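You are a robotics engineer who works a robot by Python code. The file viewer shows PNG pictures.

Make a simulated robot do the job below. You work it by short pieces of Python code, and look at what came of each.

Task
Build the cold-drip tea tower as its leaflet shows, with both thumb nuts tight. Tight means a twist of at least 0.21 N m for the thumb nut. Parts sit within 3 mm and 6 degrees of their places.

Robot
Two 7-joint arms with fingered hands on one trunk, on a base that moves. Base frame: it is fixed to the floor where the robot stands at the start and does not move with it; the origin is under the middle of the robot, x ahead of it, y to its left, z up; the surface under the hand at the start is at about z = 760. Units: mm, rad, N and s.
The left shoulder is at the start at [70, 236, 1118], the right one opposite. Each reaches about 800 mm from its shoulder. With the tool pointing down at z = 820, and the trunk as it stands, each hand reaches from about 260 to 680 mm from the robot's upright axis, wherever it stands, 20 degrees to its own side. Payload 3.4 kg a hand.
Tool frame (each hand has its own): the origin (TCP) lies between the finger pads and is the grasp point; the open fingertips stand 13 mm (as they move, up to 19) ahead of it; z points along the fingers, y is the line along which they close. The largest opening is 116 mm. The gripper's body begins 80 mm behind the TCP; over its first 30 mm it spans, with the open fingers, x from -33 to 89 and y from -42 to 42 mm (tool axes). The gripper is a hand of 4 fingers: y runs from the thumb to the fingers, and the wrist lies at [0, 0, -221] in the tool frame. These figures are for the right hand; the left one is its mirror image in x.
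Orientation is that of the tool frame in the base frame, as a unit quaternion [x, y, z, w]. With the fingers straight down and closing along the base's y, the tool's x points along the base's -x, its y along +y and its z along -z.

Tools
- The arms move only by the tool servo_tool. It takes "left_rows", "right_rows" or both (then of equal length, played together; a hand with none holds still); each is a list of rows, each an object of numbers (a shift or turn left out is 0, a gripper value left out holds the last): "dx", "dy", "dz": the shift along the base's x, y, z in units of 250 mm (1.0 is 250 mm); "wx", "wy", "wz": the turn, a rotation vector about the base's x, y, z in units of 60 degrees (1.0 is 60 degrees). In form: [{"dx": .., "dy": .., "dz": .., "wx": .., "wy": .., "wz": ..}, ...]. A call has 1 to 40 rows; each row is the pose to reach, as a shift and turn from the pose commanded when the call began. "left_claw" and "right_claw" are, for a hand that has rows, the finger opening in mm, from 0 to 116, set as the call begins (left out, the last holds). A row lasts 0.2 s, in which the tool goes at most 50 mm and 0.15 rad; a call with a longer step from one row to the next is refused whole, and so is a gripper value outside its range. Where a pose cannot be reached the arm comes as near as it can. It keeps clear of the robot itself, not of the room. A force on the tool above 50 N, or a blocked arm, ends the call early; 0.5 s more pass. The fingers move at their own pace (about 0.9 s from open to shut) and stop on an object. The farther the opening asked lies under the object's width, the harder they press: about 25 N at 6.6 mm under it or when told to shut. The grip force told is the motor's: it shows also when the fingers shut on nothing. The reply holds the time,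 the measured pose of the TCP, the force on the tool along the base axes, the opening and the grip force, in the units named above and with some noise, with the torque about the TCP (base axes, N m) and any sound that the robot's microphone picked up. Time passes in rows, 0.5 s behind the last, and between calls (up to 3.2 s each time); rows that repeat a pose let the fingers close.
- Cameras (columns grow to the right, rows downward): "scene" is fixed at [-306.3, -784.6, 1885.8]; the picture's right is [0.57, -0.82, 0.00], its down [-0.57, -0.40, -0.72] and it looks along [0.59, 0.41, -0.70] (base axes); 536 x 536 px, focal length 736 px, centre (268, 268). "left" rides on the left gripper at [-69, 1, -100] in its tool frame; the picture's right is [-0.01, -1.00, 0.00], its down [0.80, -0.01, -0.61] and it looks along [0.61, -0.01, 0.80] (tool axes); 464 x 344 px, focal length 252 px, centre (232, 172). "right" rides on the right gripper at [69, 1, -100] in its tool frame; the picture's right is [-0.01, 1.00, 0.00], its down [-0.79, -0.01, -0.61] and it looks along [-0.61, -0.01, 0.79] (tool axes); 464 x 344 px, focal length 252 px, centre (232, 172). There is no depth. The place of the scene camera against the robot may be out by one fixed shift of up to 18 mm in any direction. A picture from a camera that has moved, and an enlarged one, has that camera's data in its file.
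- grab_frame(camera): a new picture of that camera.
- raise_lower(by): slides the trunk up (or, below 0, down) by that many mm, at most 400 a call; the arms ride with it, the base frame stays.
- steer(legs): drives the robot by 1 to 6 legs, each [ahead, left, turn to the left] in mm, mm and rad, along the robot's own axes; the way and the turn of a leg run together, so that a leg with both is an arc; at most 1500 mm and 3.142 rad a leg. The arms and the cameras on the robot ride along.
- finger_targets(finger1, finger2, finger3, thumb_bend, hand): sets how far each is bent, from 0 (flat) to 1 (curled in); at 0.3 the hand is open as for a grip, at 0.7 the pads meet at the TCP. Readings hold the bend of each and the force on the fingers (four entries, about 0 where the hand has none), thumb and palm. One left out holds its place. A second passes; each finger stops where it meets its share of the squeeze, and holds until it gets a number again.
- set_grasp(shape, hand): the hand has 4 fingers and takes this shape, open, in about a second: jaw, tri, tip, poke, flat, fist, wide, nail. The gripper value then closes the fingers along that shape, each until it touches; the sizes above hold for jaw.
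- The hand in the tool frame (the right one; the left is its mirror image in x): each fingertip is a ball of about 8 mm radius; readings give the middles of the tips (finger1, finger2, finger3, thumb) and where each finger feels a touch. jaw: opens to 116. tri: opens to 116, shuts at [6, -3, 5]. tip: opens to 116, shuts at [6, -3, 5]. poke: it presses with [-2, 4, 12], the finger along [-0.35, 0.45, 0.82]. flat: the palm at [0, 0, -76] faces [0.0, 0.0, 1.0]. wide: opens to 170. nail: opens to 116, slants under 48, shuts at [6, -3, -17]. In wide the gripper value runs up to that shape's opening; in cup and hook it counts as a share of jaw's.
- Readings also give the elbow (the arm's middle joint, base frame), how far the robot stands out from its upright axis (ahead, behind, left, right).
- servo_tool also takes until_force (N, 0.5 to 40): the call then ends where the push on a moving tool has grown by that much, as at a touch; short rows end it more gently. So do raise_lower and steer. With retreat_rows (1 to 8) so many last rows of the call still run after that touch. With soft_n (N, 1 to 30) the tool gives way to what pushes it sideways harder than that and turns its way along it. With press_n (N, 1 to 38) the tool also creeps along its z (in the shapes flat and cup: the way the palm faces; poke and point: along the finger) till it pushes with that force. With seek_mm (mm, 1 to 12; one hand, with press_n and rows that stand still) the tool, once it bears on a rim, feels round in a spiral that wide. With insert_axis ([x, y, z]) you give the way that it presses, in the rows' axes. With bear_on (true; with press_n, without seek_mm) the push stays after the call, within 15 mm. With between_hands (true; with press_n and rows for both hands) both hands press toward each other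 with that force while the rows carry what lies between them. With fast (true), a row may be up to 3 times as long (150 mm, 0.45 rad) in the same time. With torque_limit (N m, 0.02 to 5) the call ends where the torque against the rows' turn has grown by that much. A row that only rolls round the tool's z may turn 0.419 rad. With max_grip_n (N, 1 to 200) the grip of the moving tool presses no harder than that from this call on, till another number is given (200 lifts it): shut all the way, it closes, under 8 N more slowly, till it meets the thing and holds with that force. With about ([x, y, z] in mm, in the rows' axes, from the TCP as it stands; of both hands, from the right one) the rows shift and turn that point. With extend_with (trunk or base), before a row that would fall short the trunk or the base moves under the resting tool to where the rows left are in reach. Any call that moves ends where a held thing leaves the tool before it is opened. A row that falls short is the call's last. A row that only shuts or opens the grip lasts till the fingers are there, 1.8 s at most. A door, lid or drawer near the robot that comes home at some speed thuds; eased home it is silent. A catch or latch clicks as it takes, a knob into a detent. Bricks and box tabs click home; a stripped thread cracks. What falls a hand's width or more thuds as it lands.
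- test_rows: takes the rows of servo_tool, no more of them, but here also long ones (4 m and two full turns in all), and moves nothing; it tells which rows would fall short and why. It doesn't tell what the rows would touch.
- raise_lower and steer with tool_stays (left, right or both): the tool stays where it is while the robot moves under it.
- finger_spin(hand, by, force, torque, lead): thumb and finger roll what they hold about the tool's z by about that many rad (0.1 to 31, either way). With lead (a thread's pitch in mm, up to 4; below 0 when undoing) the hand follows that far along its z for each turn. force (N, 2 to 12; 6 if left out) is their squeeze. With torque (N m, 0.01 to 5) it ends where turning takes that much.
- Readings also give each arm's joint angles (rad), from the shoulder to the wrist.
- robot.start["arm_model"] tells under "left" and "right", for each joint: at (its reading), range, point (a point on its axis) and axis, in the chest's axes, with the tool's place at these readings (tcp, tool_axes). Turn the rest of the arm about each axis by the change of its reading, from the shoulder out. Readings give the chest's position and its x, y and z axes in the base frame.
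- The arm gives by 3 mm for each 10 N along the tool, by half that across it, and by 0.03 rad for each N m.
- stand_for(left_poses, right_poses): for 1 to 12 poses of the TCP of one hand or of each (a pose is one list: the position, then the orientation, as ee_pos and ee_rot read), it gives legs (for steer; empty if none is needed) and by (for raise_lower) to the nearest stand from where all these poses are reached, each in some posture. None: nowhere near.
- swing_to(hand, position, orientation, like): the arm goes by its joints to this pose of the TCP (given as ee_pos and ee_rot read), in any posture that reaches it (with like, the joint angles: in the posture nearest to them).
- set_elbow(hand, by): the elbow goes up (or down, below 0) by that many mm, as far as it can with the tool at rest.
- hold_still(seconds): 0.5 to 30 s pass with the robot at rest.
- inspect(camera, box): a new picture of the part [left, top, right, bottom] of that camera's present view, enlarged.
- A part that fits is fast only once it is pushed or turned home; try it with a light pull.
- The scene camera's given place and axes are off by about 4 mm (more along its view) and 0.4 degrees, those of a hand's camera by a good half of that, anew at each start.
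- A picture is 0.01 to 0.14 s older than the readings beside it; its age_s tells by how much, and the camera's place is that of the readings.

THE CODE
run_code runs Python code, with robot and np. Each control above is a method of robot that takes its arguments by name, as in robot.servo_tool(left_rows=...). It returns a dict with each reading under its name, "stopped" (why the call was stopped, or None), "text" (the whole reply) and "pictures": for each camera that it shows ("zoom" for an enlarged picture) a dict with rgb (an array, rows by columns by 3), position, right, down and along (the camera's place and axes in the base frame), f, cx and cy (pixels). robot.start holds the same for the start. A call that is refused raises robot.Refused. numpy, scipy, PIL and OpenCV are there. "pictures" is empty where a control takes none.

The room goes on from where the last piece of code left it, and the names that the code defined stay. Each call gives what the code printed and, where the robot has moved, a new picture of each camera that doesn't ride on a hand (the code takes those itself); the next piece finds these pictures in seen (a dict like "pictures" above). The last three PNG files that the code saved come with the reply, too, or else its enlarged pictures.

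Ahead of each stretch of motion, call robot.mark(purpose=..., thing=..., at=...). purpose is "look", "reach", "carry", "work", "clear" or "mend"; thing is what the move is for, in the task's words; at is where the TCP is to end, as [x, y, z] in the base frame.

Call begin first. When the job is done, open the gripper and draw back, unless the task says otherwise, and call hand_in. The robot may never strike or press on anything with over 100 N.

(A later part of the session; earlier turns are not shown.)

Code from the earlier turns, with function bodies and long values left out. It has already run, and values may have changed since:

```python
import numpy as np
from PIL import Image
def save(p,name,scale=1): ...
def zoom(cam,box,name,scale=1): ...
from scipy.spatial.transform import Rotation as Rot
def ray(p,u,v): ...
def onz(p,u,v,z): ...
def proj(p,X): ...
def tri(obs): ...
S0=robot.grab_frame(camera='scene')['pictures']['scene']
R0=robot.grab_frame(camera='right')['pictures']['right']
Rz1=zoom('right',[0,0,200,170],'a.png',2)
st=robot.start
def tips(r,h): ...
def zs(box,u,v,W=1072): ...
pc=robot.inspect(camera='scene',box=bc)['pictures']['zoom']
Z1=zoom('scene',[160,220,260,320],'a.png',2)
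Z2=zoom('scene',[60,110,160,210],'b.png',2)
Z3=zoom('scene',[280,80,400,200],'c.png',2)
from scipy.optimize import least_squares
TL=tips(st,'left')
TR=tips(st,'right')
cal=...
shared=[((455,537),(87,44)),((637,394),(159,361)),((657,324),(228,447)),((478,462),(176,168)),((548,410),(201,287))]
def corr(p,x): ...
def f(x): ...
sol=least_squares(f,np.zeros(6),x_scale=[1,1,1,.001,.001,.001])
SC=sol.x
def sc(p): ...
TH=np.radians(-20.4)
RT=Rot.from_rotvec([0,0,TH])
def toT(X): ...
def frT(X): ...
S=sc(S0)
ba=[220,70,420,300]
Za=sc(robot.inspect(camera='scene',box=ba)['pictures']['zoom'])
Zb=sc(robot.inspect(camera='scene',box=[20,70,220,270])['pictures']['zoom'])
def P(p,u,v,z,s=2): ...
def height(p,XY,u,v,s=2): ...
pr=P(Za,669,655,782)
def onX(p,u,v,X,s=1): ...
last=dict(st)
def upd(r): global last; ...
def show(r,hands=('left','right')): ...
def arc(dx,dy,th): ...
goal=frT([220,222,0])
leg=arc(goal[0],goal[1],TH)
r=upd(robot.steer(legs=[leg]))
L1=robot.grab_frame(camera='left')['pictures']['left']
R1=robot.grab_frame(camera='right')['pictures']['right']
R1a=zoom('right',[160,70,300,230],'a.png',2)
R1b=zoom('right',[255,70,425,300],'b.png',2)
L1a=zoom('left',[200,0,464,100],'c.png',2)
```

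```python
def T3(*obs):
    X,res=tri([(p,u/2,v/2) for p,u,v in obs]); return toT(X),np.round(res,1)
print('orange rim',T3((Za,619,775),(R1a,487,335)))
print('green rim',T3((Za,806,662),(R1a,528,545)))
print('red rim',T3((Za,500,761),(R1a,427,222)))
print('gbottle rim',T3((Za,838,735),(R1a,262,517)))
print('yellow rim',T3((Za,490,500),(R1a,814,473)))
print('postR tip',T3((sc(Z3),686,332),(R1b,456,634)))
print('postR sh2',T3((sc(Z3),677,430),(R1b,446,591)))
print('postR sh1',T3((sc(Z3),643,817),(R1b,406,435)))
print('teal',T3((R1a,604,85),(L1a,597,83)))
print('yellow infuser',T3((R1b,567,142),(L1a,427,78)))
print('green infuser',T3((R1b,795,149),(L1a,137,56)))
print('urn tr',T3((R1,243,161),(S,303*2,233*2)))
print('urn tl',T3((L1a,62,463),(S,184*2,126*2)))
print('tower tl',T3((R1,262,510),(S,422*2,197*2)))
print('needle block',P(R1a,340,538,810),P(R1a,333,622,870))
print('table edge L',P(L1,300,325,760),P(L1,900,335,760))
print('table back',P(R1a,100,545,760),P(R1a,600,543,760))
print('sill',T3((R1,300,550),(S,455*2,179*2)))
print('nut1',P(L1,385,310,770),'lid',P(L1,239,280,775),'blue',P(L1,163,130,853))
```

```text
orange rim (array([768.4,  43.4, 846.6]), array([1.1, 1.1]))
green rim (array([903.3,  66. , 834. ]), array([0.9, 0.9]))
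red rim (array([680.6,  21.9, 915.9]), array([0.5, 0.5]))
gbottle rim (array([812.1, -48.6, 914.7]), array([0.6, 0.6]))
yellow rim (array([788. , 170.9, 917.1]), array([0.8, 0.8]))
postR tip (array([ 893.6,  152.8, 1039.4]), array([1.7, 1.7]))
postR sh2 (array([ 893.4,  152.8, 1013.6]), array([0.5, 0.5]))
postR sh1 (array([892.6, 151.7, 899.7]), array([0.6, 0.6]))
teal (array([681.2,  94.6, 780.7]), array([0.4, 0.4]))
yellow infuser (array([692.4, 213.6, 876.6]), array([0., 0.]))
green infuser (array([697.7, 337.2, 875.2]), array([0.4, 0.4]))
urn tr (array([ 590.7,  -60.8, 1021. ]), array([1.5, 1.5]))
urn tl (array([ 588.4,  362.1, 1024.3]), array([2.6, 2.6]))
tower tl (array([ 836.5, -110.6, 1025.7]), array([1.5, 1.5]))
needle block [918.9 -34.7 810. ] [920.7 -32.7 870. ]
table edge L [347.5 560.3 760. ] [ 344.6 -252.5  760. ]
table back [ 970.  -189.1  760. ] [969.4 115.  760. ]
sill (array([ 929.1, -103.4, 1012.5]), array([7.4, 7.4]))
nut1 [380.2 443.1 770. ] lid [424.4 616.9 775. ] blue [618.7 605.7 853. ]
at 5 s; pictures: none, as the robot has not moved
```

```python
AM=robot.start['arm_model']
def fk(h,q,chest):
    m=AM[h]; R=np.eye(3); t=np.zeros(3); pts=[]
    for i in range(7):
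        p=np.array(m['point'][i]); a=np.array(m['axis'][i]); a=a/np.linalg.norm(a)
        pts.append(R@p+t)
        Ri=Rot.from_rotvec(a*(q[i]-m['at'][i])).as_matrix()
        t=t+R@(p-Ri@p); R=R@Ri
    tcp=R@np.array(m['tcp'])+t; Rt=R@np.array(m['tool_axes']).T
    c,Rc=chest
    return Rc@tcp+c, Rc@Rt, [Rc@p+c for p in pts]
def chestT(r): return toT(r['chest position']), RT.inv().as_matrix()@np.array(r['chest axes']).T
for h in ('left','right'):
    p,Rm,pts=fk(h,last[h+'_joint angles'],chestT(last)); print(p,toT(last[h+'_ee_pos']),pts[3],toT(last[h+'_elbow']))
RD=Rot.from_quat([0,1,0,0])
def ori(yaw,tilt=(0,0)): # table frame
    return Rot.from_rotvec(np.radians([tilt[0],tilt[1],0]))*Rot.from_euler('z',yaw,degrees=True)*RD
def ik(h,pos,R,chest,q0,elb=None,w=0.02):
    lo,hi=np.array(AM[h]['range']).T; q0=np.clip(q0,lo+1e-3,hi-1e-3)
    def f(q):
        p,Rm,pts=fk(h,q,chest)
        e=list(p-pos)+list(Rot.from_matrix(Rm@R.as_matrix().T).as_rotvec()*300)+list((q-q0)*0.3)
        if elb is not None: e+=list((pts[3]-elb)*w)
        return e
    s=least_squares(f,q0,bounds=(lo,hi)); p,Rm,pts=fk(h,s.x,chest)
    return s.x,np.linalg.norm(s.fun[:6]),pts
# environment as point cloud (table frame)
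def quad(a,b,c,n=40,m=30):
    a,b,c=map(np.array,(a,b,c)); u,v=np.meshgrid(np.linspace(0,1,n),np.linspace(0,1,m)); return a+u.reshape(-1,1)*(b-a)+v.reshape(-1,1)*(c-a)
def cyl(x,y,r,z0,z1,top=True):
    a=np.linspace(0,2*np.pi,24,endpoint=False); zs=np.linspace(z0,z1,max(2,int((z1-z0)/5)))
    A,Z=np.meshgrid(a,zs); Pn=np.c_[x+r*np.cos(A.ravel()),y+r*np.sin(A.ravel()),Z.ravel()]
    if top: Pn=np.r_[Pn,np.c_[x+r/2*np.cos(a),y+r/2*np.sin(a),np.full(24,z1)]]
    return Pn
def bottle(x,y): return np.r_[cyl(x,y,28,760,885),cyl(x,y,20,885,917)]
ENV={'urnleaf':quad((438,-59,760),(439,365,760),(590,-59,1023)),
 'towerleaf':quad((705,-88,760),(655,-514,760),(837,-108,1025)),
 'bottleleaf':quad((746,410,760),(746,838,760),(895,410,1024)),
 'wall':quad((972,-600,760),(972,940,760),(972,-600,1600),100,60),
 'sill':np.r_[quad((915,-100,1030),(915,-600,1030),(972,-100,1030)),quad((915,-100,1000),(915,-600,1000),(972,-100,1000))],
 'red':bottle(681,22),'gbottle':bottle(812,-48),'yellow':bottle(788,171),
 'infusers':np.r_[cyl(692,214,22,760,877),cyl(695,275,22,760,877),cyl(698,337,22,760,877)],
 'posts':np.r_[cyl(893,153,9,782,900),cyl(893,153,7,900,1040),cyl(893,289,9,782,900),cyl(893,289,7,900,1040)],
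 'urn':cyl(560,820,95,760,1030)}
def segd(Pn,a,b):
    ab=b-a; t=np.clip((Pn-a)@ab/(ab@ab),0,1); return np.linalg.norm(Pn-a-t[:,None]*ab,axis=1).min()
def clear(h,q,chest,env=None):
    p,Rm,pts=fk(h,q,chest); sx=1 if h=='right' else -1
    caps={'upper':(pts[1],pts[3],50),'fore':(pts[3],pts[5],45),'wrist':(pts[5],p+Rm@[0,0,-120],46),'palm':(p+Rm@[0,-12,-105],p+Rm@[0,12,-105],36),'cam':(p+Rm@[sx*72,0,-102],p+Rm@[sx*35,0,-135],20)}
    out=[]
    for k,(a,b,rr) in caps.items():
        for e,Pn in (env or ENV).items(): out.append((round(segd(Pn,a,b)-rr),k,e))
    return sorted(out)[:3]
for (bx,by,bz) in [(352,222,1248),(352,200,1248)]:
    ch=(np.array([bx+2.,by,bz]),np.eye(3)); print('---',bx,by,bz)
    for n,h,pos,yaw in [('orange','right',(768,43,835),-30),('tower low','right',(893,221,857),0),('funnel','right',(408,-181,770),0),('light','right',(459,-346,777),90),('dark','right',(549,-336,777),90),('light on','right',(893,221,905),90),('green','right',(903,66,822),0),('teal','right',(681,95,775),0),('nut2','right',(394,-43,767),0),('nutR','right',(893,153,1040),0),('needle','right',(920,-33,862),0),('top','right',(893,221,1230),0),
       ('basket','left',(772,308,815),180),('tower mid','left',(893,221,980),180),('nut1','left',(382,444,767),180),('nutL','left',(893,289,1040),180),('blue','left',(617,606,840),180),('lid','left',(426,617,770),180),('top','left',(893,221,1120),180)]:
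        q0=np.array(last[h+'_joint angles']); 
        if h=='left': q0[6]+=np.pi*0.9
        q,e,pts=ik(h,np.array(pos,float),ori(yaw),ch,q0)
        print(n,h,'err %.1f'%e,np.degrees(q).round(),pts[3].round(),clear(h,q,ch))
```

```text
[ 668.1  347.3 1211.3] [ 672.3  347.  1210.6] [ 518.6  585.9 1315.1] [ 519.7  587.1 1316.8]
[ 583.5   37.3 1146.1] [ 587.9   37.9 1146.2] [ 478.3 -216.  1233. ] [ 483.8 -215.3 1234.3]
--- 352 222 1248
orange right err 0.0 [  37.   43.  -61.  104. -128.   88.  172.] [ 564. -182. 1084.] [(27, 'cam', 'red'), (30, 'palm', 'red'), (33, 'wrist', 'red')]
tower low right err 0.0 [  68.   -1.  -85.   46. -110.   79.  138.] [ 675.   20. 1148.] [(13, 'palm', 'posts'), (15, 'wrist', 'posts'), (19, 'fore', 'posts')]
funnel right err 0.0 [  56.  110. -140.  128. -164.   27.  150.] [ 344. -276. 1274.] [(102, 'palm', 'urnleaf'), (106, 'wrist', 'urnleaf'), (142, 'fore', 'urnleaf')]
light right err 0.0 [  65.  113. -129.   99.  -88.   27.  -19.] [ 336. -275. 1268.] [(200, 'palm', 'towerleaf'), (207, 'wrist', 'towerleaf'), (217, 'cam', 'towerleaf')]
dark right err 0.0 [  50.  101. -109.   97.  -87.   31.   -7.] [ 396. -287. 1257.] [(121, 'palm', 'towerleaf'), (128, 'wrist', 'towerleaf'), (139, 'cam', 'towerleaf')]
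light on right err 0.0 [  73.    2.  -86.   54. -105.   83.   52.] [ 685.    3. 1172.] [(-18, 'cam', 'posts'), (15, 'wrist', 'posts'), (25, 'palm', 'posts')]
green right err 0.0 [  62.   22.  -82.   59. -111.   75.  128.] [ 657.  -92. 1131.] [(23, 'wrist', 'wall'), (24, 'fore', 'wall'), (33, 'palm', 'posts')]
teal right err 0.0 [  45.   42.  -89.  110. -132.   75.  164.] [ 579. -176. 1093.] [(-3, 'palm', 'red'), (-2, 'fore', 'urnleaf'), (0, 'wrist', 'red')]
nut2 right err 40.3 [ -66.   69.  -16.  136. -164.   56.  150.] [ 335. -266. 1180.] [(25, 'wrist', 'urnleaf'), (28, 'palm', 'urnleaf'), (67, 'fore', 'urnleaf')]
nutR right err 0.0 [  81.   17.  -75.   72. -102.  100.  143.] [ 689.  -69. 1217.] [(33, 'wrist', 'wall'), (34, 'fore', 'wall'), (43, 'palm', 'wall')]
needle right err 0.0 [  65.   34.  -77.   61. -107.   79.  117.] [ 644. -143. 1152.] [(6, 'wrist', 'wall'), (8, 'fore', 'wall'), (16, 'palm', 'wall')]
top right err 0.0 [106.  -6. -70.  37. -94. 114. 135.] [ 677.   42. 1332.] [(33, 'wrist', 'wall'), (34, 'fore', 'wall'), (43, 'palm', 'wall')]
basket left err 0.0 [  66.   29.  -98.   94. -113.   72.  160.] [ 650.  567. 1141.] [(21, 'cam', 'infusers'), (33, 'palm', 'infusers'), (36, 'wrist', 'infusers')]
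tower mid left err 0.0 [ 85.   5. -91.  59. -94.  86. 145.] [ 695.  452. 1223.] [(31, 'palm', 'posts'), (33, 'wrist', 'wall'), (34, 'fore', 'wall')]
nut1 left err 55.7 [   2.   74.  -87.  138. -164.   64.  172.] [ 427.  713. 1145.] [(63, 'palm', 'urnleaf'), (66, 'wrist', 'urnleaf'), (88, 'upper', 'urn')]
nutL left err 0.0 [ 90.  18. -87.  72. -91.  92. 144.] [ 690.  516. 1249.] [(33, 'wrist', 'wall'), (34, 'fore', 'wall'), (43, 'palm', 'wall')]
blue left err 0.0 [  70.   98. -113.  127. -116.   56.  127.] [ 406.  733. 1242.] [(71, 'fore', 'urn'), (79, 'palm', 'urn'), (80, 'wrist', 'urn')]
lid left err 0.0 [  69.  114. -147.  129. -155.   33.  138.] [ 322.  715. 1261.] [(101, 'fore', 'urn'), (102, 'wrist', 'urn'), (103, 'palm', 'urn')]
top left err 0.0 [ 98.   3. -85.  56. -86.  99. 144.] [ 692.  445. 1291.] [(33, 'wrist', 'wall'), (34, 'fore', 'wall'), (43, 'palm', 'wall')]
--- 352 200 1248
orange right err 0.0 [  34.   38.  -57.  103. -132.   92.  172.] [ 564. -183. 1066.] [(27, 'cam', 'red'), (30, 'fore', 'urnleaf'), (30, 'palm', 'red')]
tower low right err 0.0 [  68.   -7.  -85.   39. -110.   78.  137.] [ 671.   25. 1151.] [(13, 'palm', 'posts'), (15, 'wrist', 'posts'), (20, 'fore', 'posts')]
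funnel right err 3.0 [  63.  112. -147.  130. -164.   32.  148.] [ 334. -296. 1265.] [(103, 'palm', 'urnleaf'), (107, 'wrist', 'urnleaf'), (143, 'fore', 'urnleaf')]
light right err 0.0 [  50.  110. -121.  104.  -92.   21.   -9.] [ 357. -301. 1282.] [(200, 'palm', 'towerleaf'), (207, 'wrist', 'towerleaf'), (217, 'cam', 'towerleaf')]
dark right err 0.0 [  46.  101. -106.  101.  -94.   30.    1.] [ 397. -309. 1261.] [(121, 'palm', 'towerleaf'), (128, 'wrist', 'towerleaf'), (139, 'cam', 'towerleaf')]
light on right err 0.0 [  74.   -3.  -86.   48. -105.   82.   51.] [ 682.    6. 1174.] [(-18, 'cam', 'posts'), (15, 'wrist', 'posts'), (25, 'palm', 'posts')]
green right err 0.0 [  63.   19.  -82.   58. -111.   75.  129.] [ 661.  -98. 1130.] [(23, 'wrist', 'wall'), (24, 'fore', 'wall'), (33, 'palm', 'posts')]
teal right err 0.0 [  46.   38.  -90.  108. -132.   76.  166.] [ 589. -181. 1086.] [(-3, 'palm', 'red'), (0, 'wrist', 'red'), (1, 'fore', 'urnleaf')]
nut2 right err 44.1 [ -66.   62.  -15.  137. -164.   59.  145.] [ 310. -274. 1168.] [(25, 'wrist', 'urnleaf'), (29, 'palm', 'urnleaf'), (68, 'fore', 'urnleaf')]
nutR right err 0.0 [  82.   13.  -75.   69. -102.   99.  144.] [ 692.  -72. 1219.] [(33, 'wrist', 'wall'), (34, 'fore', 'wall'), (43, 'palm', 'wall')]
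needle right err 0.0 [  65.   32.  -78.   61. -108.   79.  119.] [ 649. -155. 1150.] [(6, 'wrist', 'wall'), (8, 'fore', 'wall'), (16, 'palm', 'wall')]
top right err 0.0 [108. -13. -71.  27. -95. 112. 132.] [ 665.   53. 1338.] [(33, 'wrist', 'wall'), (34, 'fore', 'wall'), (43, 'palm', 'wall')]
basket left err 0.0 [  66.   33.  -98.   96. -114.   71.  158.] [ 642.  562. 1144.] [(21, 'cam', 'infusers'), (33, 'palm', 'infusers'), (36, 'wrist', 'infusers')]
tower mid left err 0.0 [ 85.   9. -91.  64. -94.  86. 145.] [ 694.  451. 1222.] [(31, 'palm', 'posts'), (33, 'wrist', 'wall'), (34, 'fore', 'wall')]
nut1 left err 49.8 [ -66.   64.  -16.  137. -164.   58.  146.] [ 315.  678. 1171.] [(74, 'palm', 'urnleaf'), (78, 'wrist', 'urnleaf'), (111, 'fore', 'urnleaf')]
nutL left err 0.0 [ 90.  22. -87.  74. -91.  93. 142.] [ 685.  512. 1248.] [(33, 'wrist', 'wall'), (34, 'fore', 'wall'), (43, 'palm', 'wall')]
blue left err 0.0 [  71.  100. -113.  125. -114.   55.  122.] [ 397.  710. 1245.] [(75, 'fore', 'urn'), (79, 'palm', 'urn'), (80, 'wrist', 'urn')]
lid left err 0.0 [  70.  118. -146.  126. -146.   31.  127.] [ 307.  686. 1263.] [(102, 'wrist', 'urn'), (103, 'fore', 'urn'), (103, 'palm', 'urn')]
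top left err 0.0 [ 98.   8. -85.  61. -86. 100. 144.] [ 693.  445. 1289.] [(33, 'wrist', 'wall'), (34, 'fore', 'wall'), (43, 'palm', 'wall')]
at 5 s; pictures: none, as the robot has not moved
```

```python
from scipy.spatial.transform import Slerp
from scipy.ndimage import gaussian_filter1d
def pose(h,r=None):
    r=r or last
    return toT(r[h+'_ee_pos']), RT.inv()*Rot.from_quat(r[h+'_ee_rot'])
def plan(p0,R0_,wps,step=40,astep=0.13,n=None,round_mm=18,ease=True):
    """wps: list of (pos, Rot or None) in table frame -> list of (pos,Rot)"""
    Ps=[np.array(p0,float)];Rs=[R0_]
    for w in wps:
        Ps.append(np.array(w[0],float)); Rs.append(w[1] if w[1] is not None else Rs[-1])
    L=[max(np.linalg.norm(Ps[i+1]-Ps[i])/step,(Rs[i+1]*Rs[i].inv()).magnitude()/astep,1e-3) for i in range(len(wps))]
    s=np.r_[0,np.cumsum(L)]; N=600; u=np.linspace(0,s[-1],N)
    Pd=np.c_[[np.interp(u,s,[p[k] for p in Ps]) for k in range(3)]].T
    if len(wps)>1 and round_mm>0:
        sg=round_mm/step/s[-1]*N; pad=min(N-1,int(4*sg)+1)
        E=np.r_[2*Pd[0]-Pd[pad:0:-1],Pd,2*Pd[-1]-Pd[-2:-pad-2:-1]]
        Pd=gaussian_filter1d(E,sg,axis=0)[pad:pad+N]; Pd[-1]=Ps[-1]
    sl=Slerp(s,Rot.concatenate(Rs))
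    if n is None: n=max(2,int(np.ceil(s[-1]+(2 if ease else 0))))
    v=np.ones(n)
    if ease and n>=4: v[0]=0.5; v[-1]=0.3; v[-2]=0.7
    t=np.cumsum(v)/v.sum()*s[-1]; t[-1]=s[-1]
    return [(np.array([np.interp(x,u,Pd[:,k]) for k in range(3)]),sl(min(x,s[-1]))) for x in t]
def torows(p0,R0_,seq):
    rows=[]
    for p,R in seq:
        d=frT(p-p0)/250; w=frT((R*R0_.inv()).as_rotvec())/np.radians(60)
        rows.append(dict(dx=float(d[0]),dy=float(d[1]),dz=float(d[2]),wx=float(w[0]),wy=float(w[1]),wz=float(w[2])))
    return rows
def prep(left=None,right=None,**kw):
    seqs={}
    for h,w in (('left',left),('right',right)):
        if w: seqs[h]=plan(*pose(h),w,**kw)
    n=max(len(s) for s in seqs.values())
    for h,w in (('left',left),('right',right)):
        if w and len(seqs[h])<n: seqs[h]=plan(*pose(h),w,**{**kw,'n':n})
    return seqs
def check(seqs,env=None,verbose=False):
    ch=chestT(last)
    for h,s in seqs.items():
        q=np.array(last[h+'_joint angles']); worst=[]
        for p,R in s:
            q,e,pts=ik(h,p,R,ch,q); c=clear(h,q,ch,env); worst.append((c[0],round(e,1)))
            if verbose: print(p,np.degrees(q).round(),pts[3].round(),c,round(e,1))
        print(h,len(s),'rows; min clear',min(worst)[0],'max err',max(w[1] for w in worst),'end q',np.degrees(q).round(),'elbow',pts[3].round())
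    t=robot.test_rows(**{h+'_rows':torows(*pose(h),s) for h,s in seqs.items()}); print('test:',t['text'][:600])
def run(seqs,hold=0,quiet=False,**kw):
    args={}
    for h,s in seqs.items():
        rows=torows(*pose(h),s); args[h+'_rows']=rows+[rows[-1]]*hold
    r=upd(robot.servo_tool(**args,**kw))
    if not quiet: show(r,tuple(seqs))
    return r
def mark(purpose,thing,atT): robot.mark(purpose=purpose,thing=thing,at=[float(round(v,1)) for v in frT(np.array(atT,float))])
def grab(cam): return robot.grab_frame(camera=cam)['pictures'][cam]
r=upd(robot.steer(legs=[[134,3,-0.006]])); show(r)
L2=grab('left'); R2=grab('right'); save(L2,'l.png',2); save(R2,'r.png',2)
for i in range(4):
    g=robot.grab_frame(camera='right'); print(list(g.keys()),np.round(g['pictures']['right']['position'],2).tolist(),np.round(g['pictures']['right']['along'],4).tolist())
```

```text
t 7.5 stopped None
left T [ 806.9  348.7 1210.6] yaw 0.1 tilt(mrad) [-2.  -0.4] F [-0.3  0.5  0.5] Tq(Nmm) [ 16.3 -15.3  30. ] w 116.0 gf 0.0
   elbow [ 654.4  586.6 1315.3] q(deg) [104.4  33.6 -75.3  93.5 -75.8 111.4 -25.9] ff [0.0, 0.1, 0.0, 0.0, 0.0, 0.0]
right T [ 720.3   38.7 1146.4] yaw 0.0 tilt(mrad) [-0.7  3.9] F [-0.1  1.  -0.1] Tq(Nmm) [  7.  -18.7  20. ] w 115.9 gf 0.1
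   elbow [ 612.1 -211.4 1232.2] q(deg) [ 80.7  52.1 -55.8 124.3 -79.2 115.1 162.9] ff [0.1, 0.0, 0.1, 0.0, 0.0, 0.1]
robot T [352.4 221. ] hd 0.06 chest [ 355.9  222.7 1247.4]
['stopped', 'text', 'taken', 'pictures'] [625.7, -189.6, 1246.1] [0.5675, -0.212, -0.7956]
['stopped', 'text', 'taken', 'pictures'] [625.7, -189.6, 1246.1] [0.5675, -0.212, -0.7956]
['stopped', 'text', 'taken', 'pictures'] [625.7, -189.6, 1246.1] [0.5675, -0.212, -0.7956]
['stopped', 'text', 'taken', 'pictures'] [625.7, -189.6, 1246.1] [0.5675, -0.212, -0.7956]
at 8 s; pictures: scene, l.png, r.png
```

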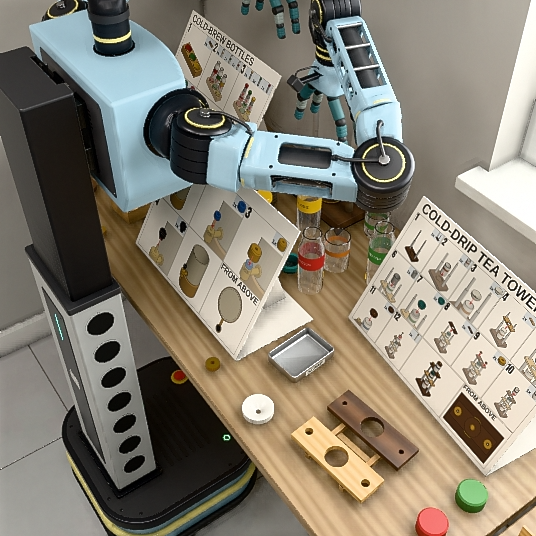

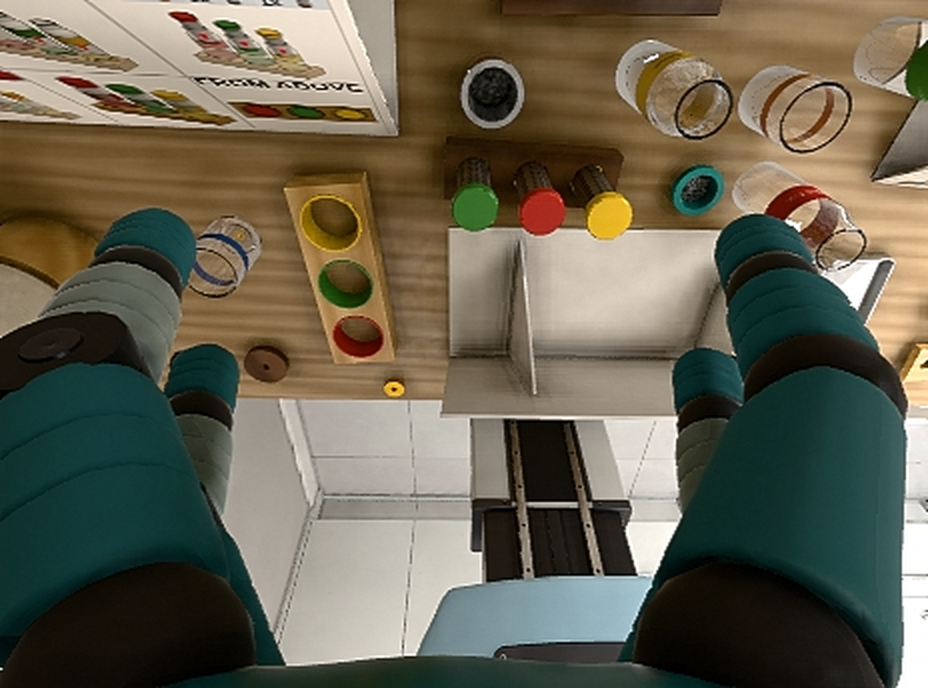

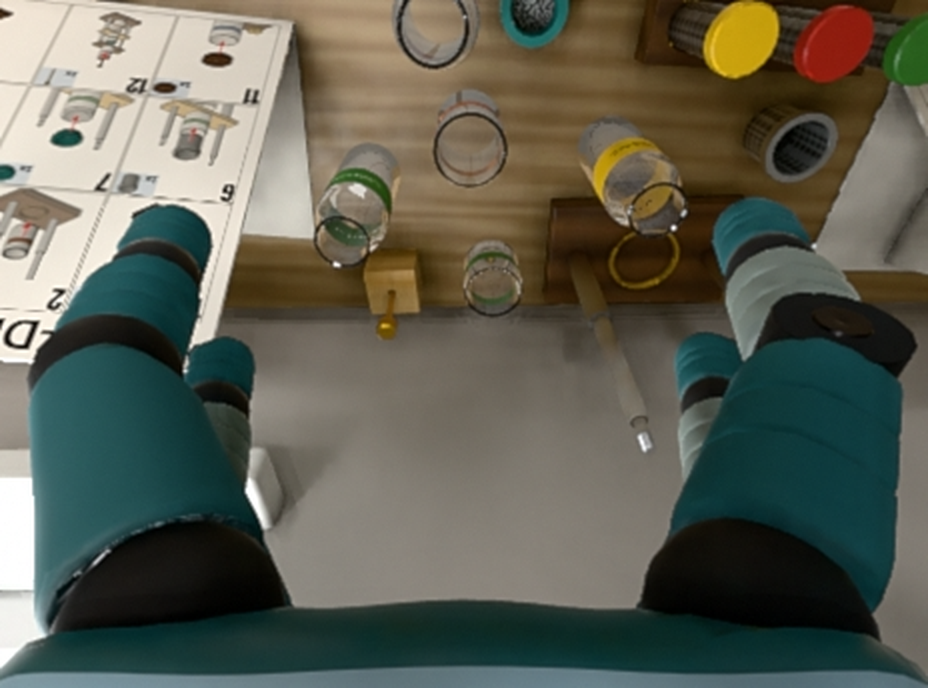

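```python
def zat(cam,XT,half_mm,name=None,scale=2,base=None):
    """enlarged picture around table-frame point"""
    b=base or grab(cam)
    if cam=='scene': b=sc(b)
    X=frT(np.array(XT,float)); uv=proj(b,X); d=np.dot(X-b['position'],b['along']); hp=max(half_mm*b['f']/d,8)
    H,W=b['rgb'].shape[:2]; hw=hp*W/H
    x0=int(np.clip(uv[0]-hw,0,max(0,W-2*hw))); y0=int(np.clip(uv[1]-hp,0,max(0,H-2*hp)))
    box=[x0,y0,min(W,int(x0+2*hw)),min(H,int(y0+2*hp))]
    p=robot.inspect(camera=cam,box=box)['pictures']['zoom']
    if cam=='scene': p=sc(p)
    p=dict(p); p['cam']=cam; p['rd']=last
    if name: save(p,name,scale)
    return p
R2a=zat('right',(768,43,846),60,'a.png')
R2b=zat('right',(893,221,786),70,'b.png')
R2c=zat('right',(893,153,1020),40,'c.png')
R2d=zat('right',(910,20,830),80)
R2e=zat('right',(772,308,820),55)
L2a=zat('left',(768,43,846),60); L2b=zat('left',(772,308,820),55); L2c=zat('left',(681,95,780),55)
```

```text
at 8 s; pictures: a.png, b.png, c.png
```

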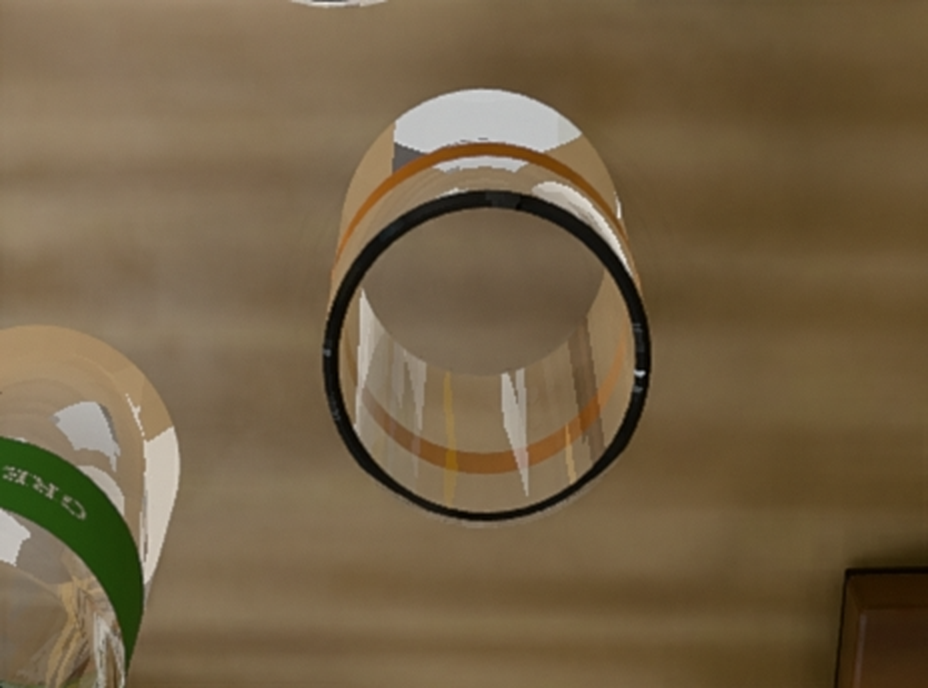

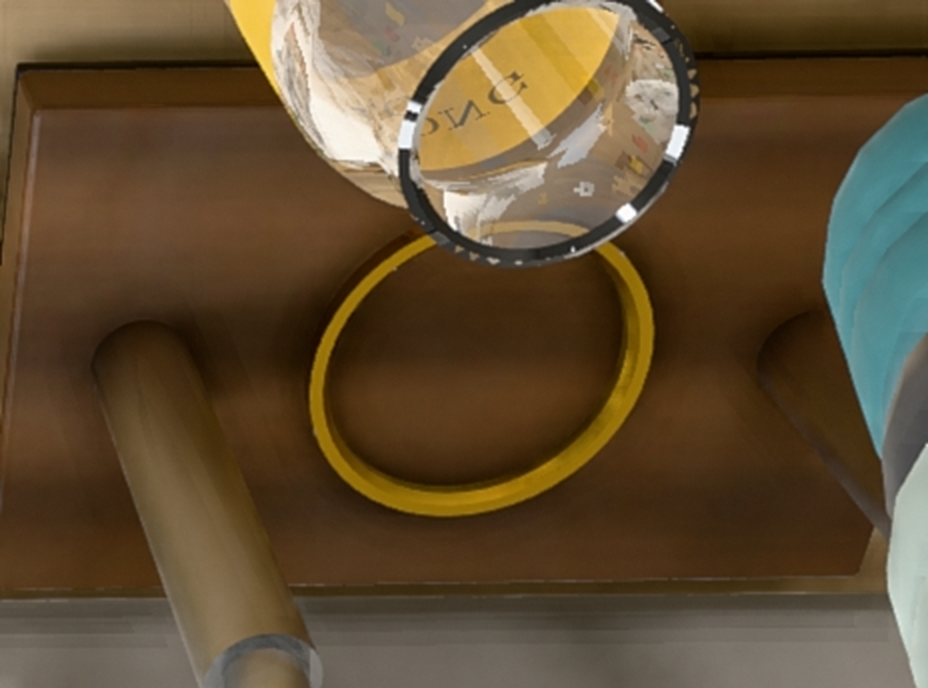

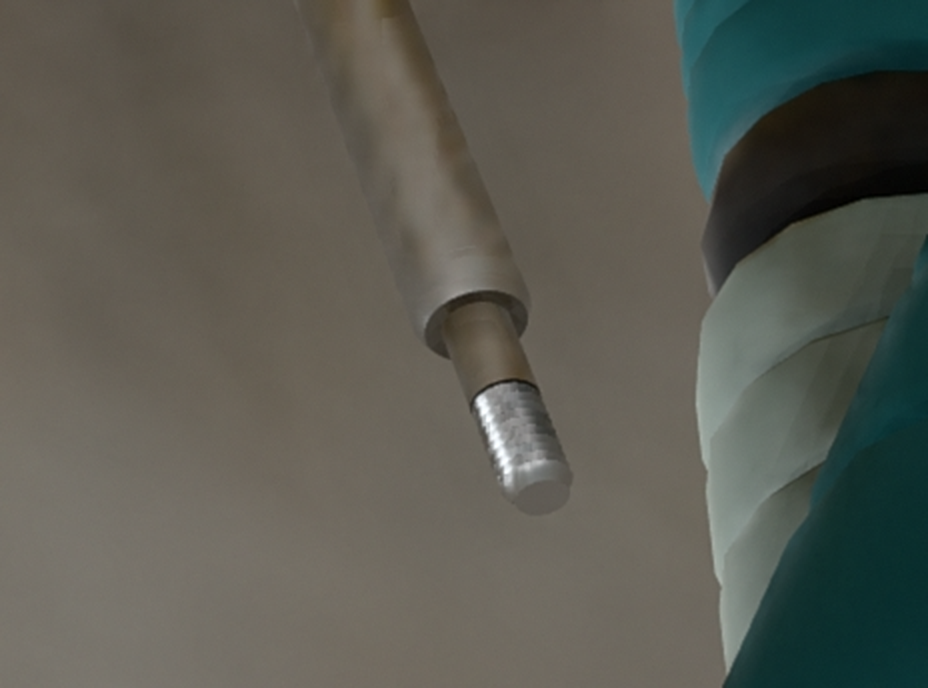

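```python
from PIL import ImageDraw
def circ(c,r,n=90):
    a=np.linspace(0,2*np.pi,n); return np.c_[c[0]+r*np.cos(a),c[1]+r*np.sin(a),np.full(n,c[2])]
def overlay(p,name,circles=(),points=(),lines=(),scale=2):
    im=Image.fromarray(np.asarray(p['rgb']).astype('uint8')); im=im.resize((im.width*scale,im.height*scale),Image.LANCZOS); d=ImageDraw.Draw(im)
    cols=['cyan','magenta','lime','red','yellow','white']
    for i,(c,r) in enumerate(circles):
        uv=proj(p,frT(circ(c,r,60)))*scale
        for u,v in uv: d.ellipse([u-1,v-1,u+1,v+1],fill=cols[i%6])
    for i,X in enumerate(points):
        u,v=proj(p,frT(np.array(X,float)))*scale; d.line([u-7,v,u+7,v],fill='red'); d.line([u,v-7,u,v+7],fill='red')
    for a,b in lines:
        uv=proj(p,frT(np.array([a,b],float)))*scale; d.line(list(uv.ravel()),fill='cyan')
    im.save(name)
def fitc(obs,c0,r0,fixz=None,fixr=None):
    def f(x):
        z=fixz if fixz is not None else x[2]; rr=fixr if fixr is not None else x[3]; e=[]
        for p,pts in obs:
            for u,v in pts:
                X=P(p,u,v,z); e.append(np.hypot(X[0]-x[0],X[1]-x[1])-rr)
        return e+[(x[2]-c0[2])*1e-3,(x[3]-r0)*1e-3]
    s=least_squares(f,[*c0,r0]); x=s.x
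    if fixz is not None: x[2]=fixz
    if fixr is not None: x[3]=fixr
    print('circle',np.round(x,2).tolist(),'rms %.2f'%np.sqrt(np.mean(s.fun**2))); return x
ro=[(487,189),(323,355),(652,355),(487,526),(370,240),(605,240)]
fitc([(R2a,ro)],(768,43,846),28,fixz=846)
fitc([(R2a,[(480,88),(395,123),(580,133),(345,200)])],(768,43,760),28,fixz=760)
rg=[(309,400),(445,517),(655,335),(560,478),(345,300),(330,465),(635,410)]
fitc([(R2b,rg)],(893,221,787),33,fixz=787)
print('tip',T3((R2c,542,497),(R1b,456,634)),T3((R2c,542,497),(sc(Z3),686,332)))
print('sh2',T3((R2c,476,325),(R1b,446,591)),T3((R2c,476,325),(sc(Z3),677,430)))
overlay(L2a,'a.png',[((768,43,846),28)]); overlay(L2b,'b.png',[((772,308,825),25)]); overlay(R2e,'c.png',[((772,308,825),25)])
```

```text
circle [770.45, 46.12, 846.0, 28.69] rms 0.06
circle [771.41, 46.03, 760.0, 28.83] rms 0.16
circle [895.72, 223.95, 787.0, 34.49] rms 0.37
tip (array([ 899.4,  155.5, 1035.2]), array([1.6, 1.6])) (array([ 895.7,  155.2, 1039.3]), array([0.1, 0.1]))
sh2 (array([ 896.8,  154.7, 1011.4]), array([1.2, 1.2])) (array([ 896.4,  155.7, 1011.8]), array([0.3, 0.3]))
at 8 s; pictures: a.png, b.png, c.png
```

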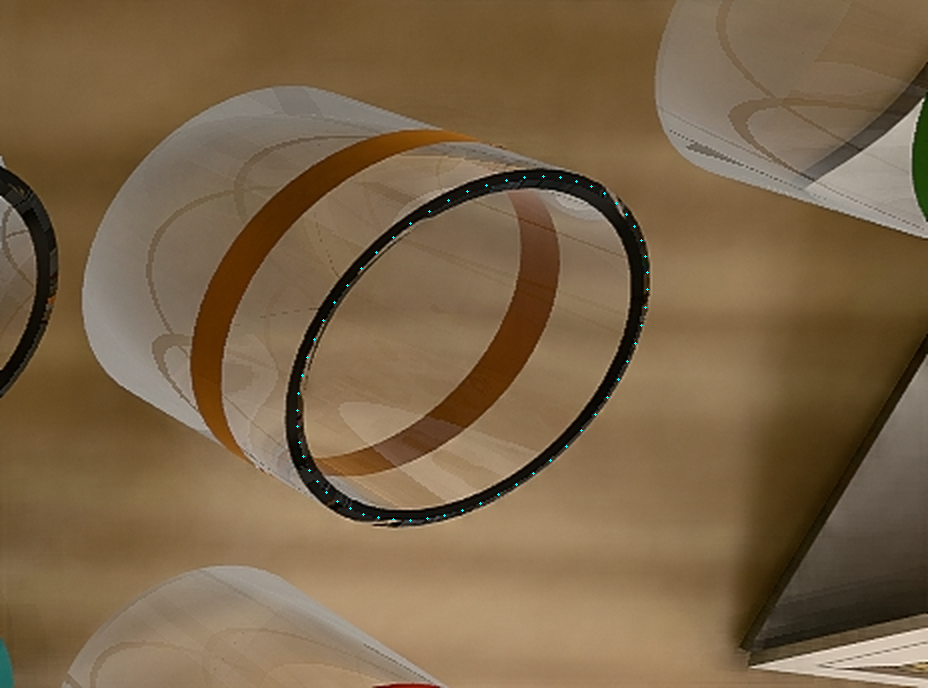

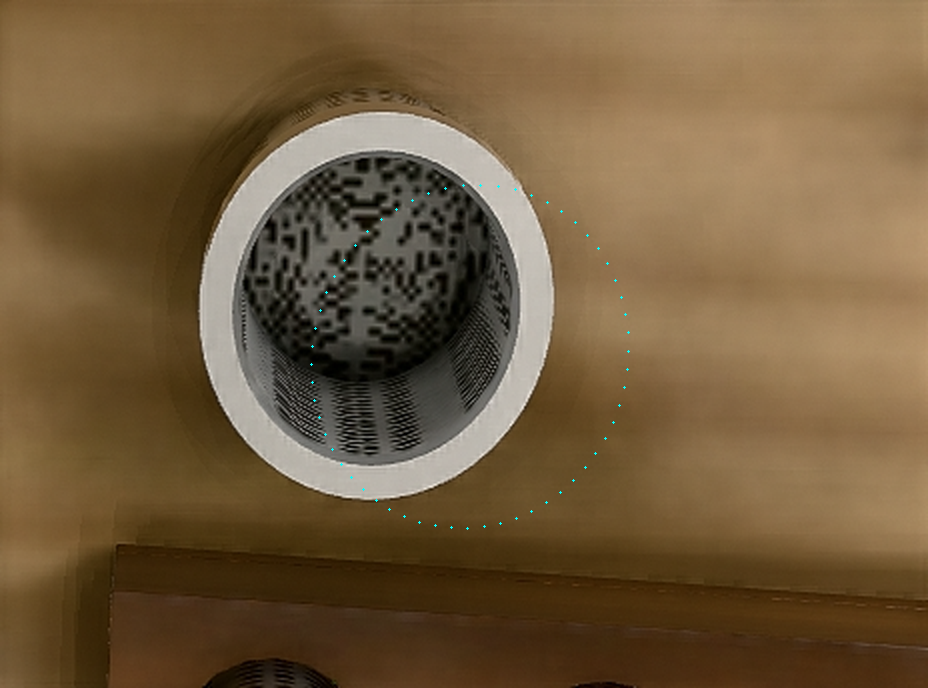

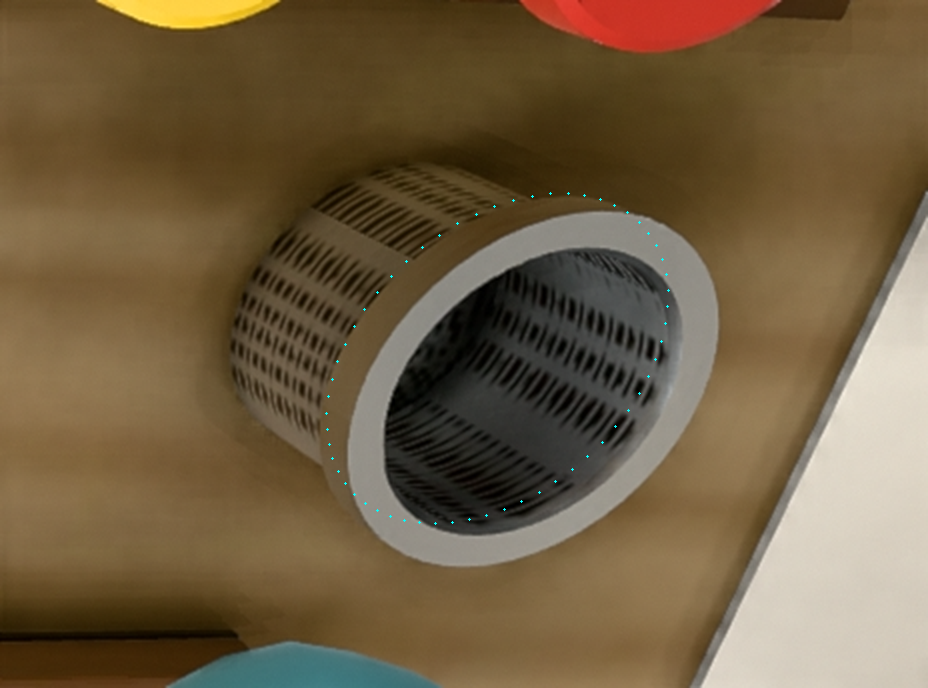

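```python
bk=fitc([(L2b,[(200,300),(385,112),(554,295),(372,499),(250,175),(500,165),(505,435),(245,440)]),(R2e,[(347,450),(470,566),(718,325),(605,211),(450,280),(620,500)])],(780,322,815),28)
ENV['posts']=np.r_[cyl(896,155.5,9,782,900),cyl(896,155.5,7,900,1040),cyl(895,291.5,9,782,900),cyl(895,291.5,7,900,1040)]
sq=prep(left=[((775,425,1130),ori(122))],right=[((769.5,45,985),ori(-15)),((769.5,45,890),None)])
check(sq)
```

```text
circle [778.17, 322.08, 816.56, 27.87] rms 0.94
left 19 rows; min clear (74, 'cam', 'wall') max err 0.0 end q [103.  54. -86. 112. -77. 101.  91.] elbow [ 599.  666. 1289.]
right 19 rows; min clear (59, 'cam', 'red') max err 0.0 end q [  56.   49.  -76.  111. -114.   86.  165.] elbow [ 594. -202. 1143.]
test: every row is in reach
left fingertips at the last pose, as now bent (base frame): [[805.0, 134.0, 1125.0], [813.0, 97.0, 1125.0], [942.0, 124.0, 1125.0], [935.0, 161.0, 1125.0]]
right fingertips at the last pose, as now bent (base frame): [[759.0, -160.0, 885.0], [790.0, -182.0, 885.0], [714.0, -290.0, 885.0], [683.0, -268.0, 885.0]]
at 8 s; pictures: scene
```

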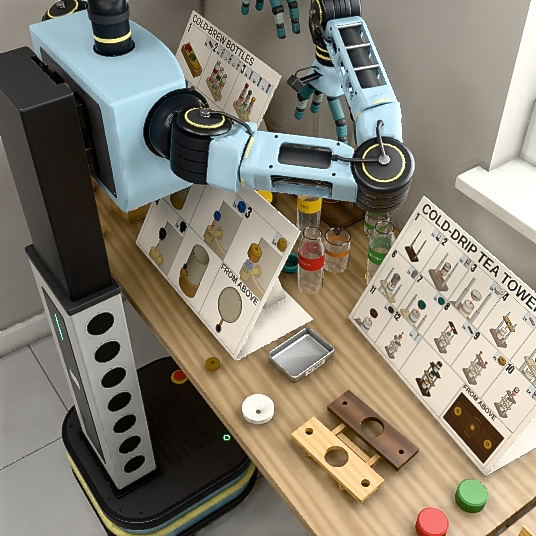

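```python
mark('reach','orange-banded glass',(769.5,45,832))
r=run(sq,right_claw=72)
print(r['right_fingertips'],r['right_bend'])
R3=grab('right'); L3=grab('left'); save(R3,'r.png',2); save(L3,'l.png',2)
zat('scene',(770,45,900),130,'a.png',2)
```

```text
t 12.6 stopped None
left T [ 773.8  425.7 1131.1] yaw 122.0 tilt(mrad) [-1.3 -3.8] F [ 0.1  0.5 -1. ] Tq(Nmm) [  0.   0. -10.] w 116.0 gf 0.1
   elbow [ 583.7  664.3 1322.3] q(deg) [ 115.9   54.8 -100.7  113.5  -72.2   93.7   89.7] ff [0.0, 0.0, 0.0, 0.0, 0.0, 0.0]
right T [769.6  46.3 889.5] yaw -15.1 tilt(mrad) [-0.2  4. ] F [ 0.8 -0.2 -0.6] Tq(Nmm) [-9.4 -3.5 70. ] w 71.9 gf 0.1
   elbow [ 600.  -205.  1169.1] q(deg) [  64.3   50.6  -85.5  111.4 -111.    81.4  166.9] ff [0.0, 0.0, 0.1, 0.1, 0.0, 0.1]
robot T [352.3 221.1] hd 0.06 chest [ 355.7  224.5 1249. ]
  >> left joints allow a turn about the tool's z of: [4.538, -1.396]
  >> right joints allow a turn about the tool's z of: [0.175, -5.934]
[[19.0, 44.2, 5.2], [-20.0, 43.6, 5.1], [-18.4, -43.9, 5.4], [18.7, -44.4, 4.8]] [0.45, 0.45, 0.45, 0.45]
at 13 s; pictures: scene, r.png, l.png, a.png
```

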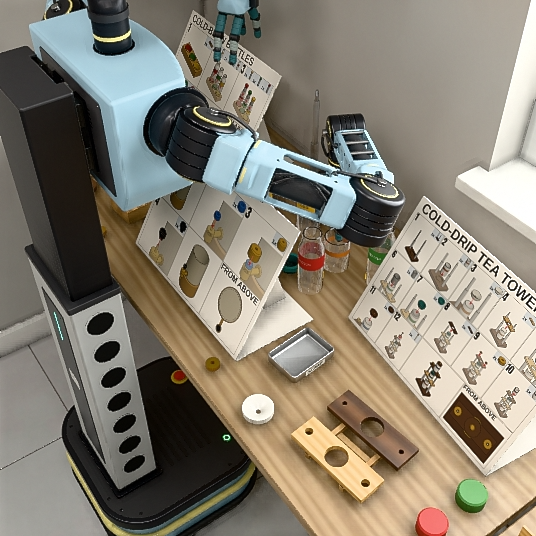

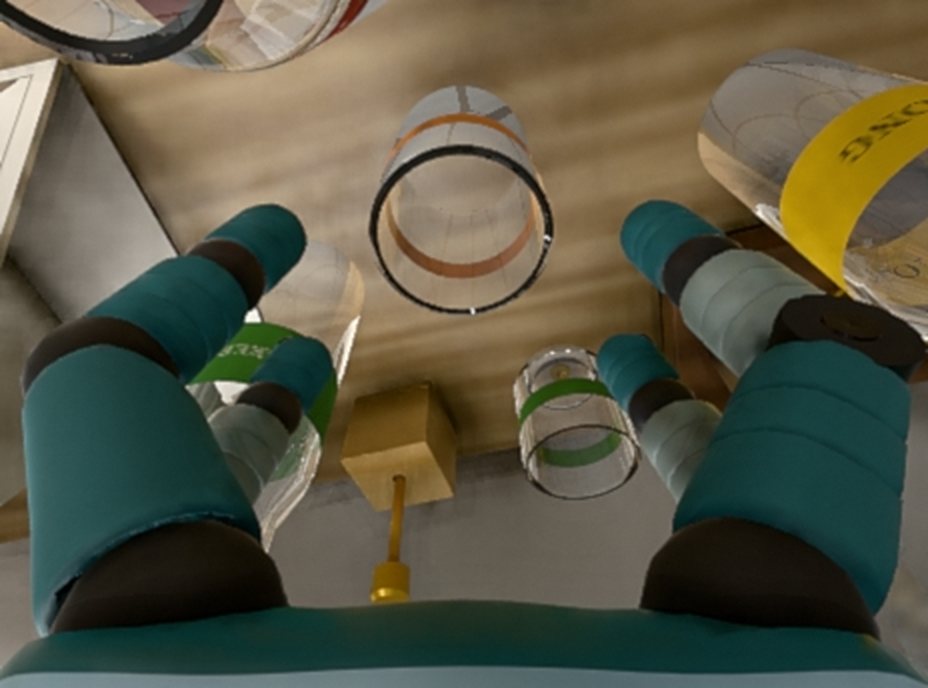

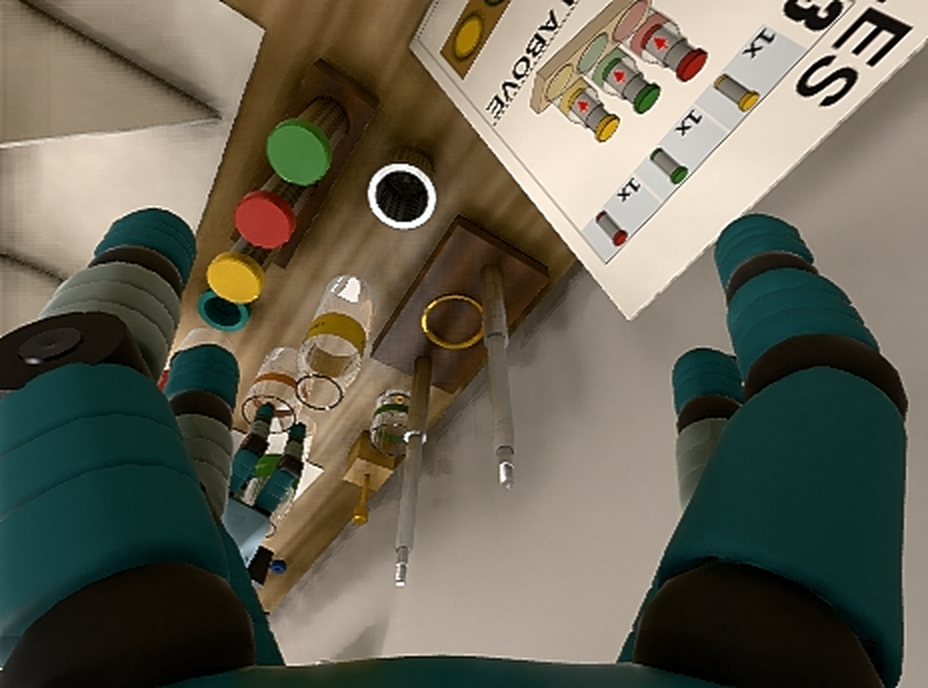

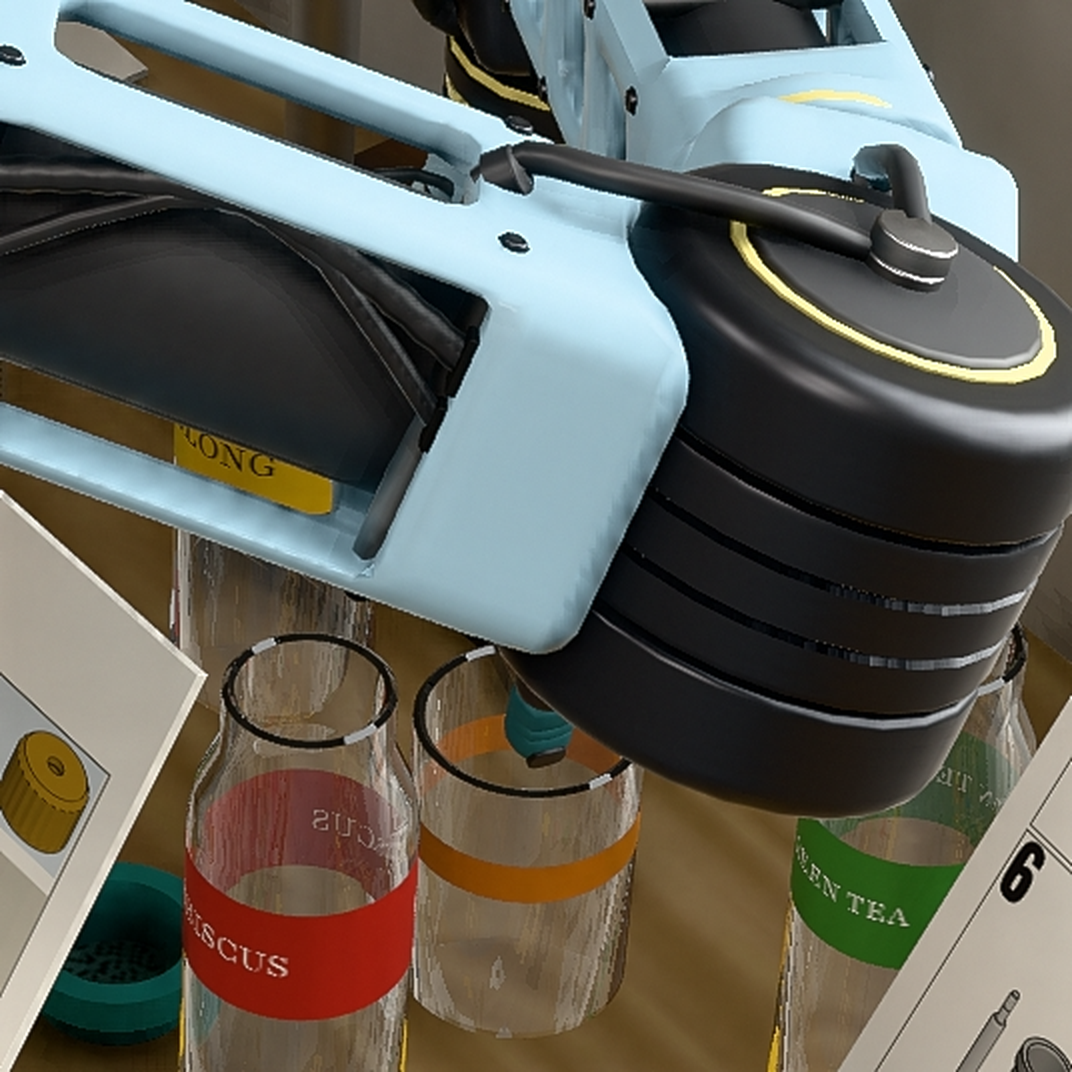

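```python
R3a=zat('right',(770,45,846),50,'a.png')
L3a=zat('left',(896,223,786),60,'b.png')
L3b=zat('left',(896,240,1030),75,'c.png')
R3b=zat('right',(903,66,830),50); R3c=zat('right',(920,-33,830),50)
```

```text
at 13 s; pictures: a.png, b.png, c.png
```

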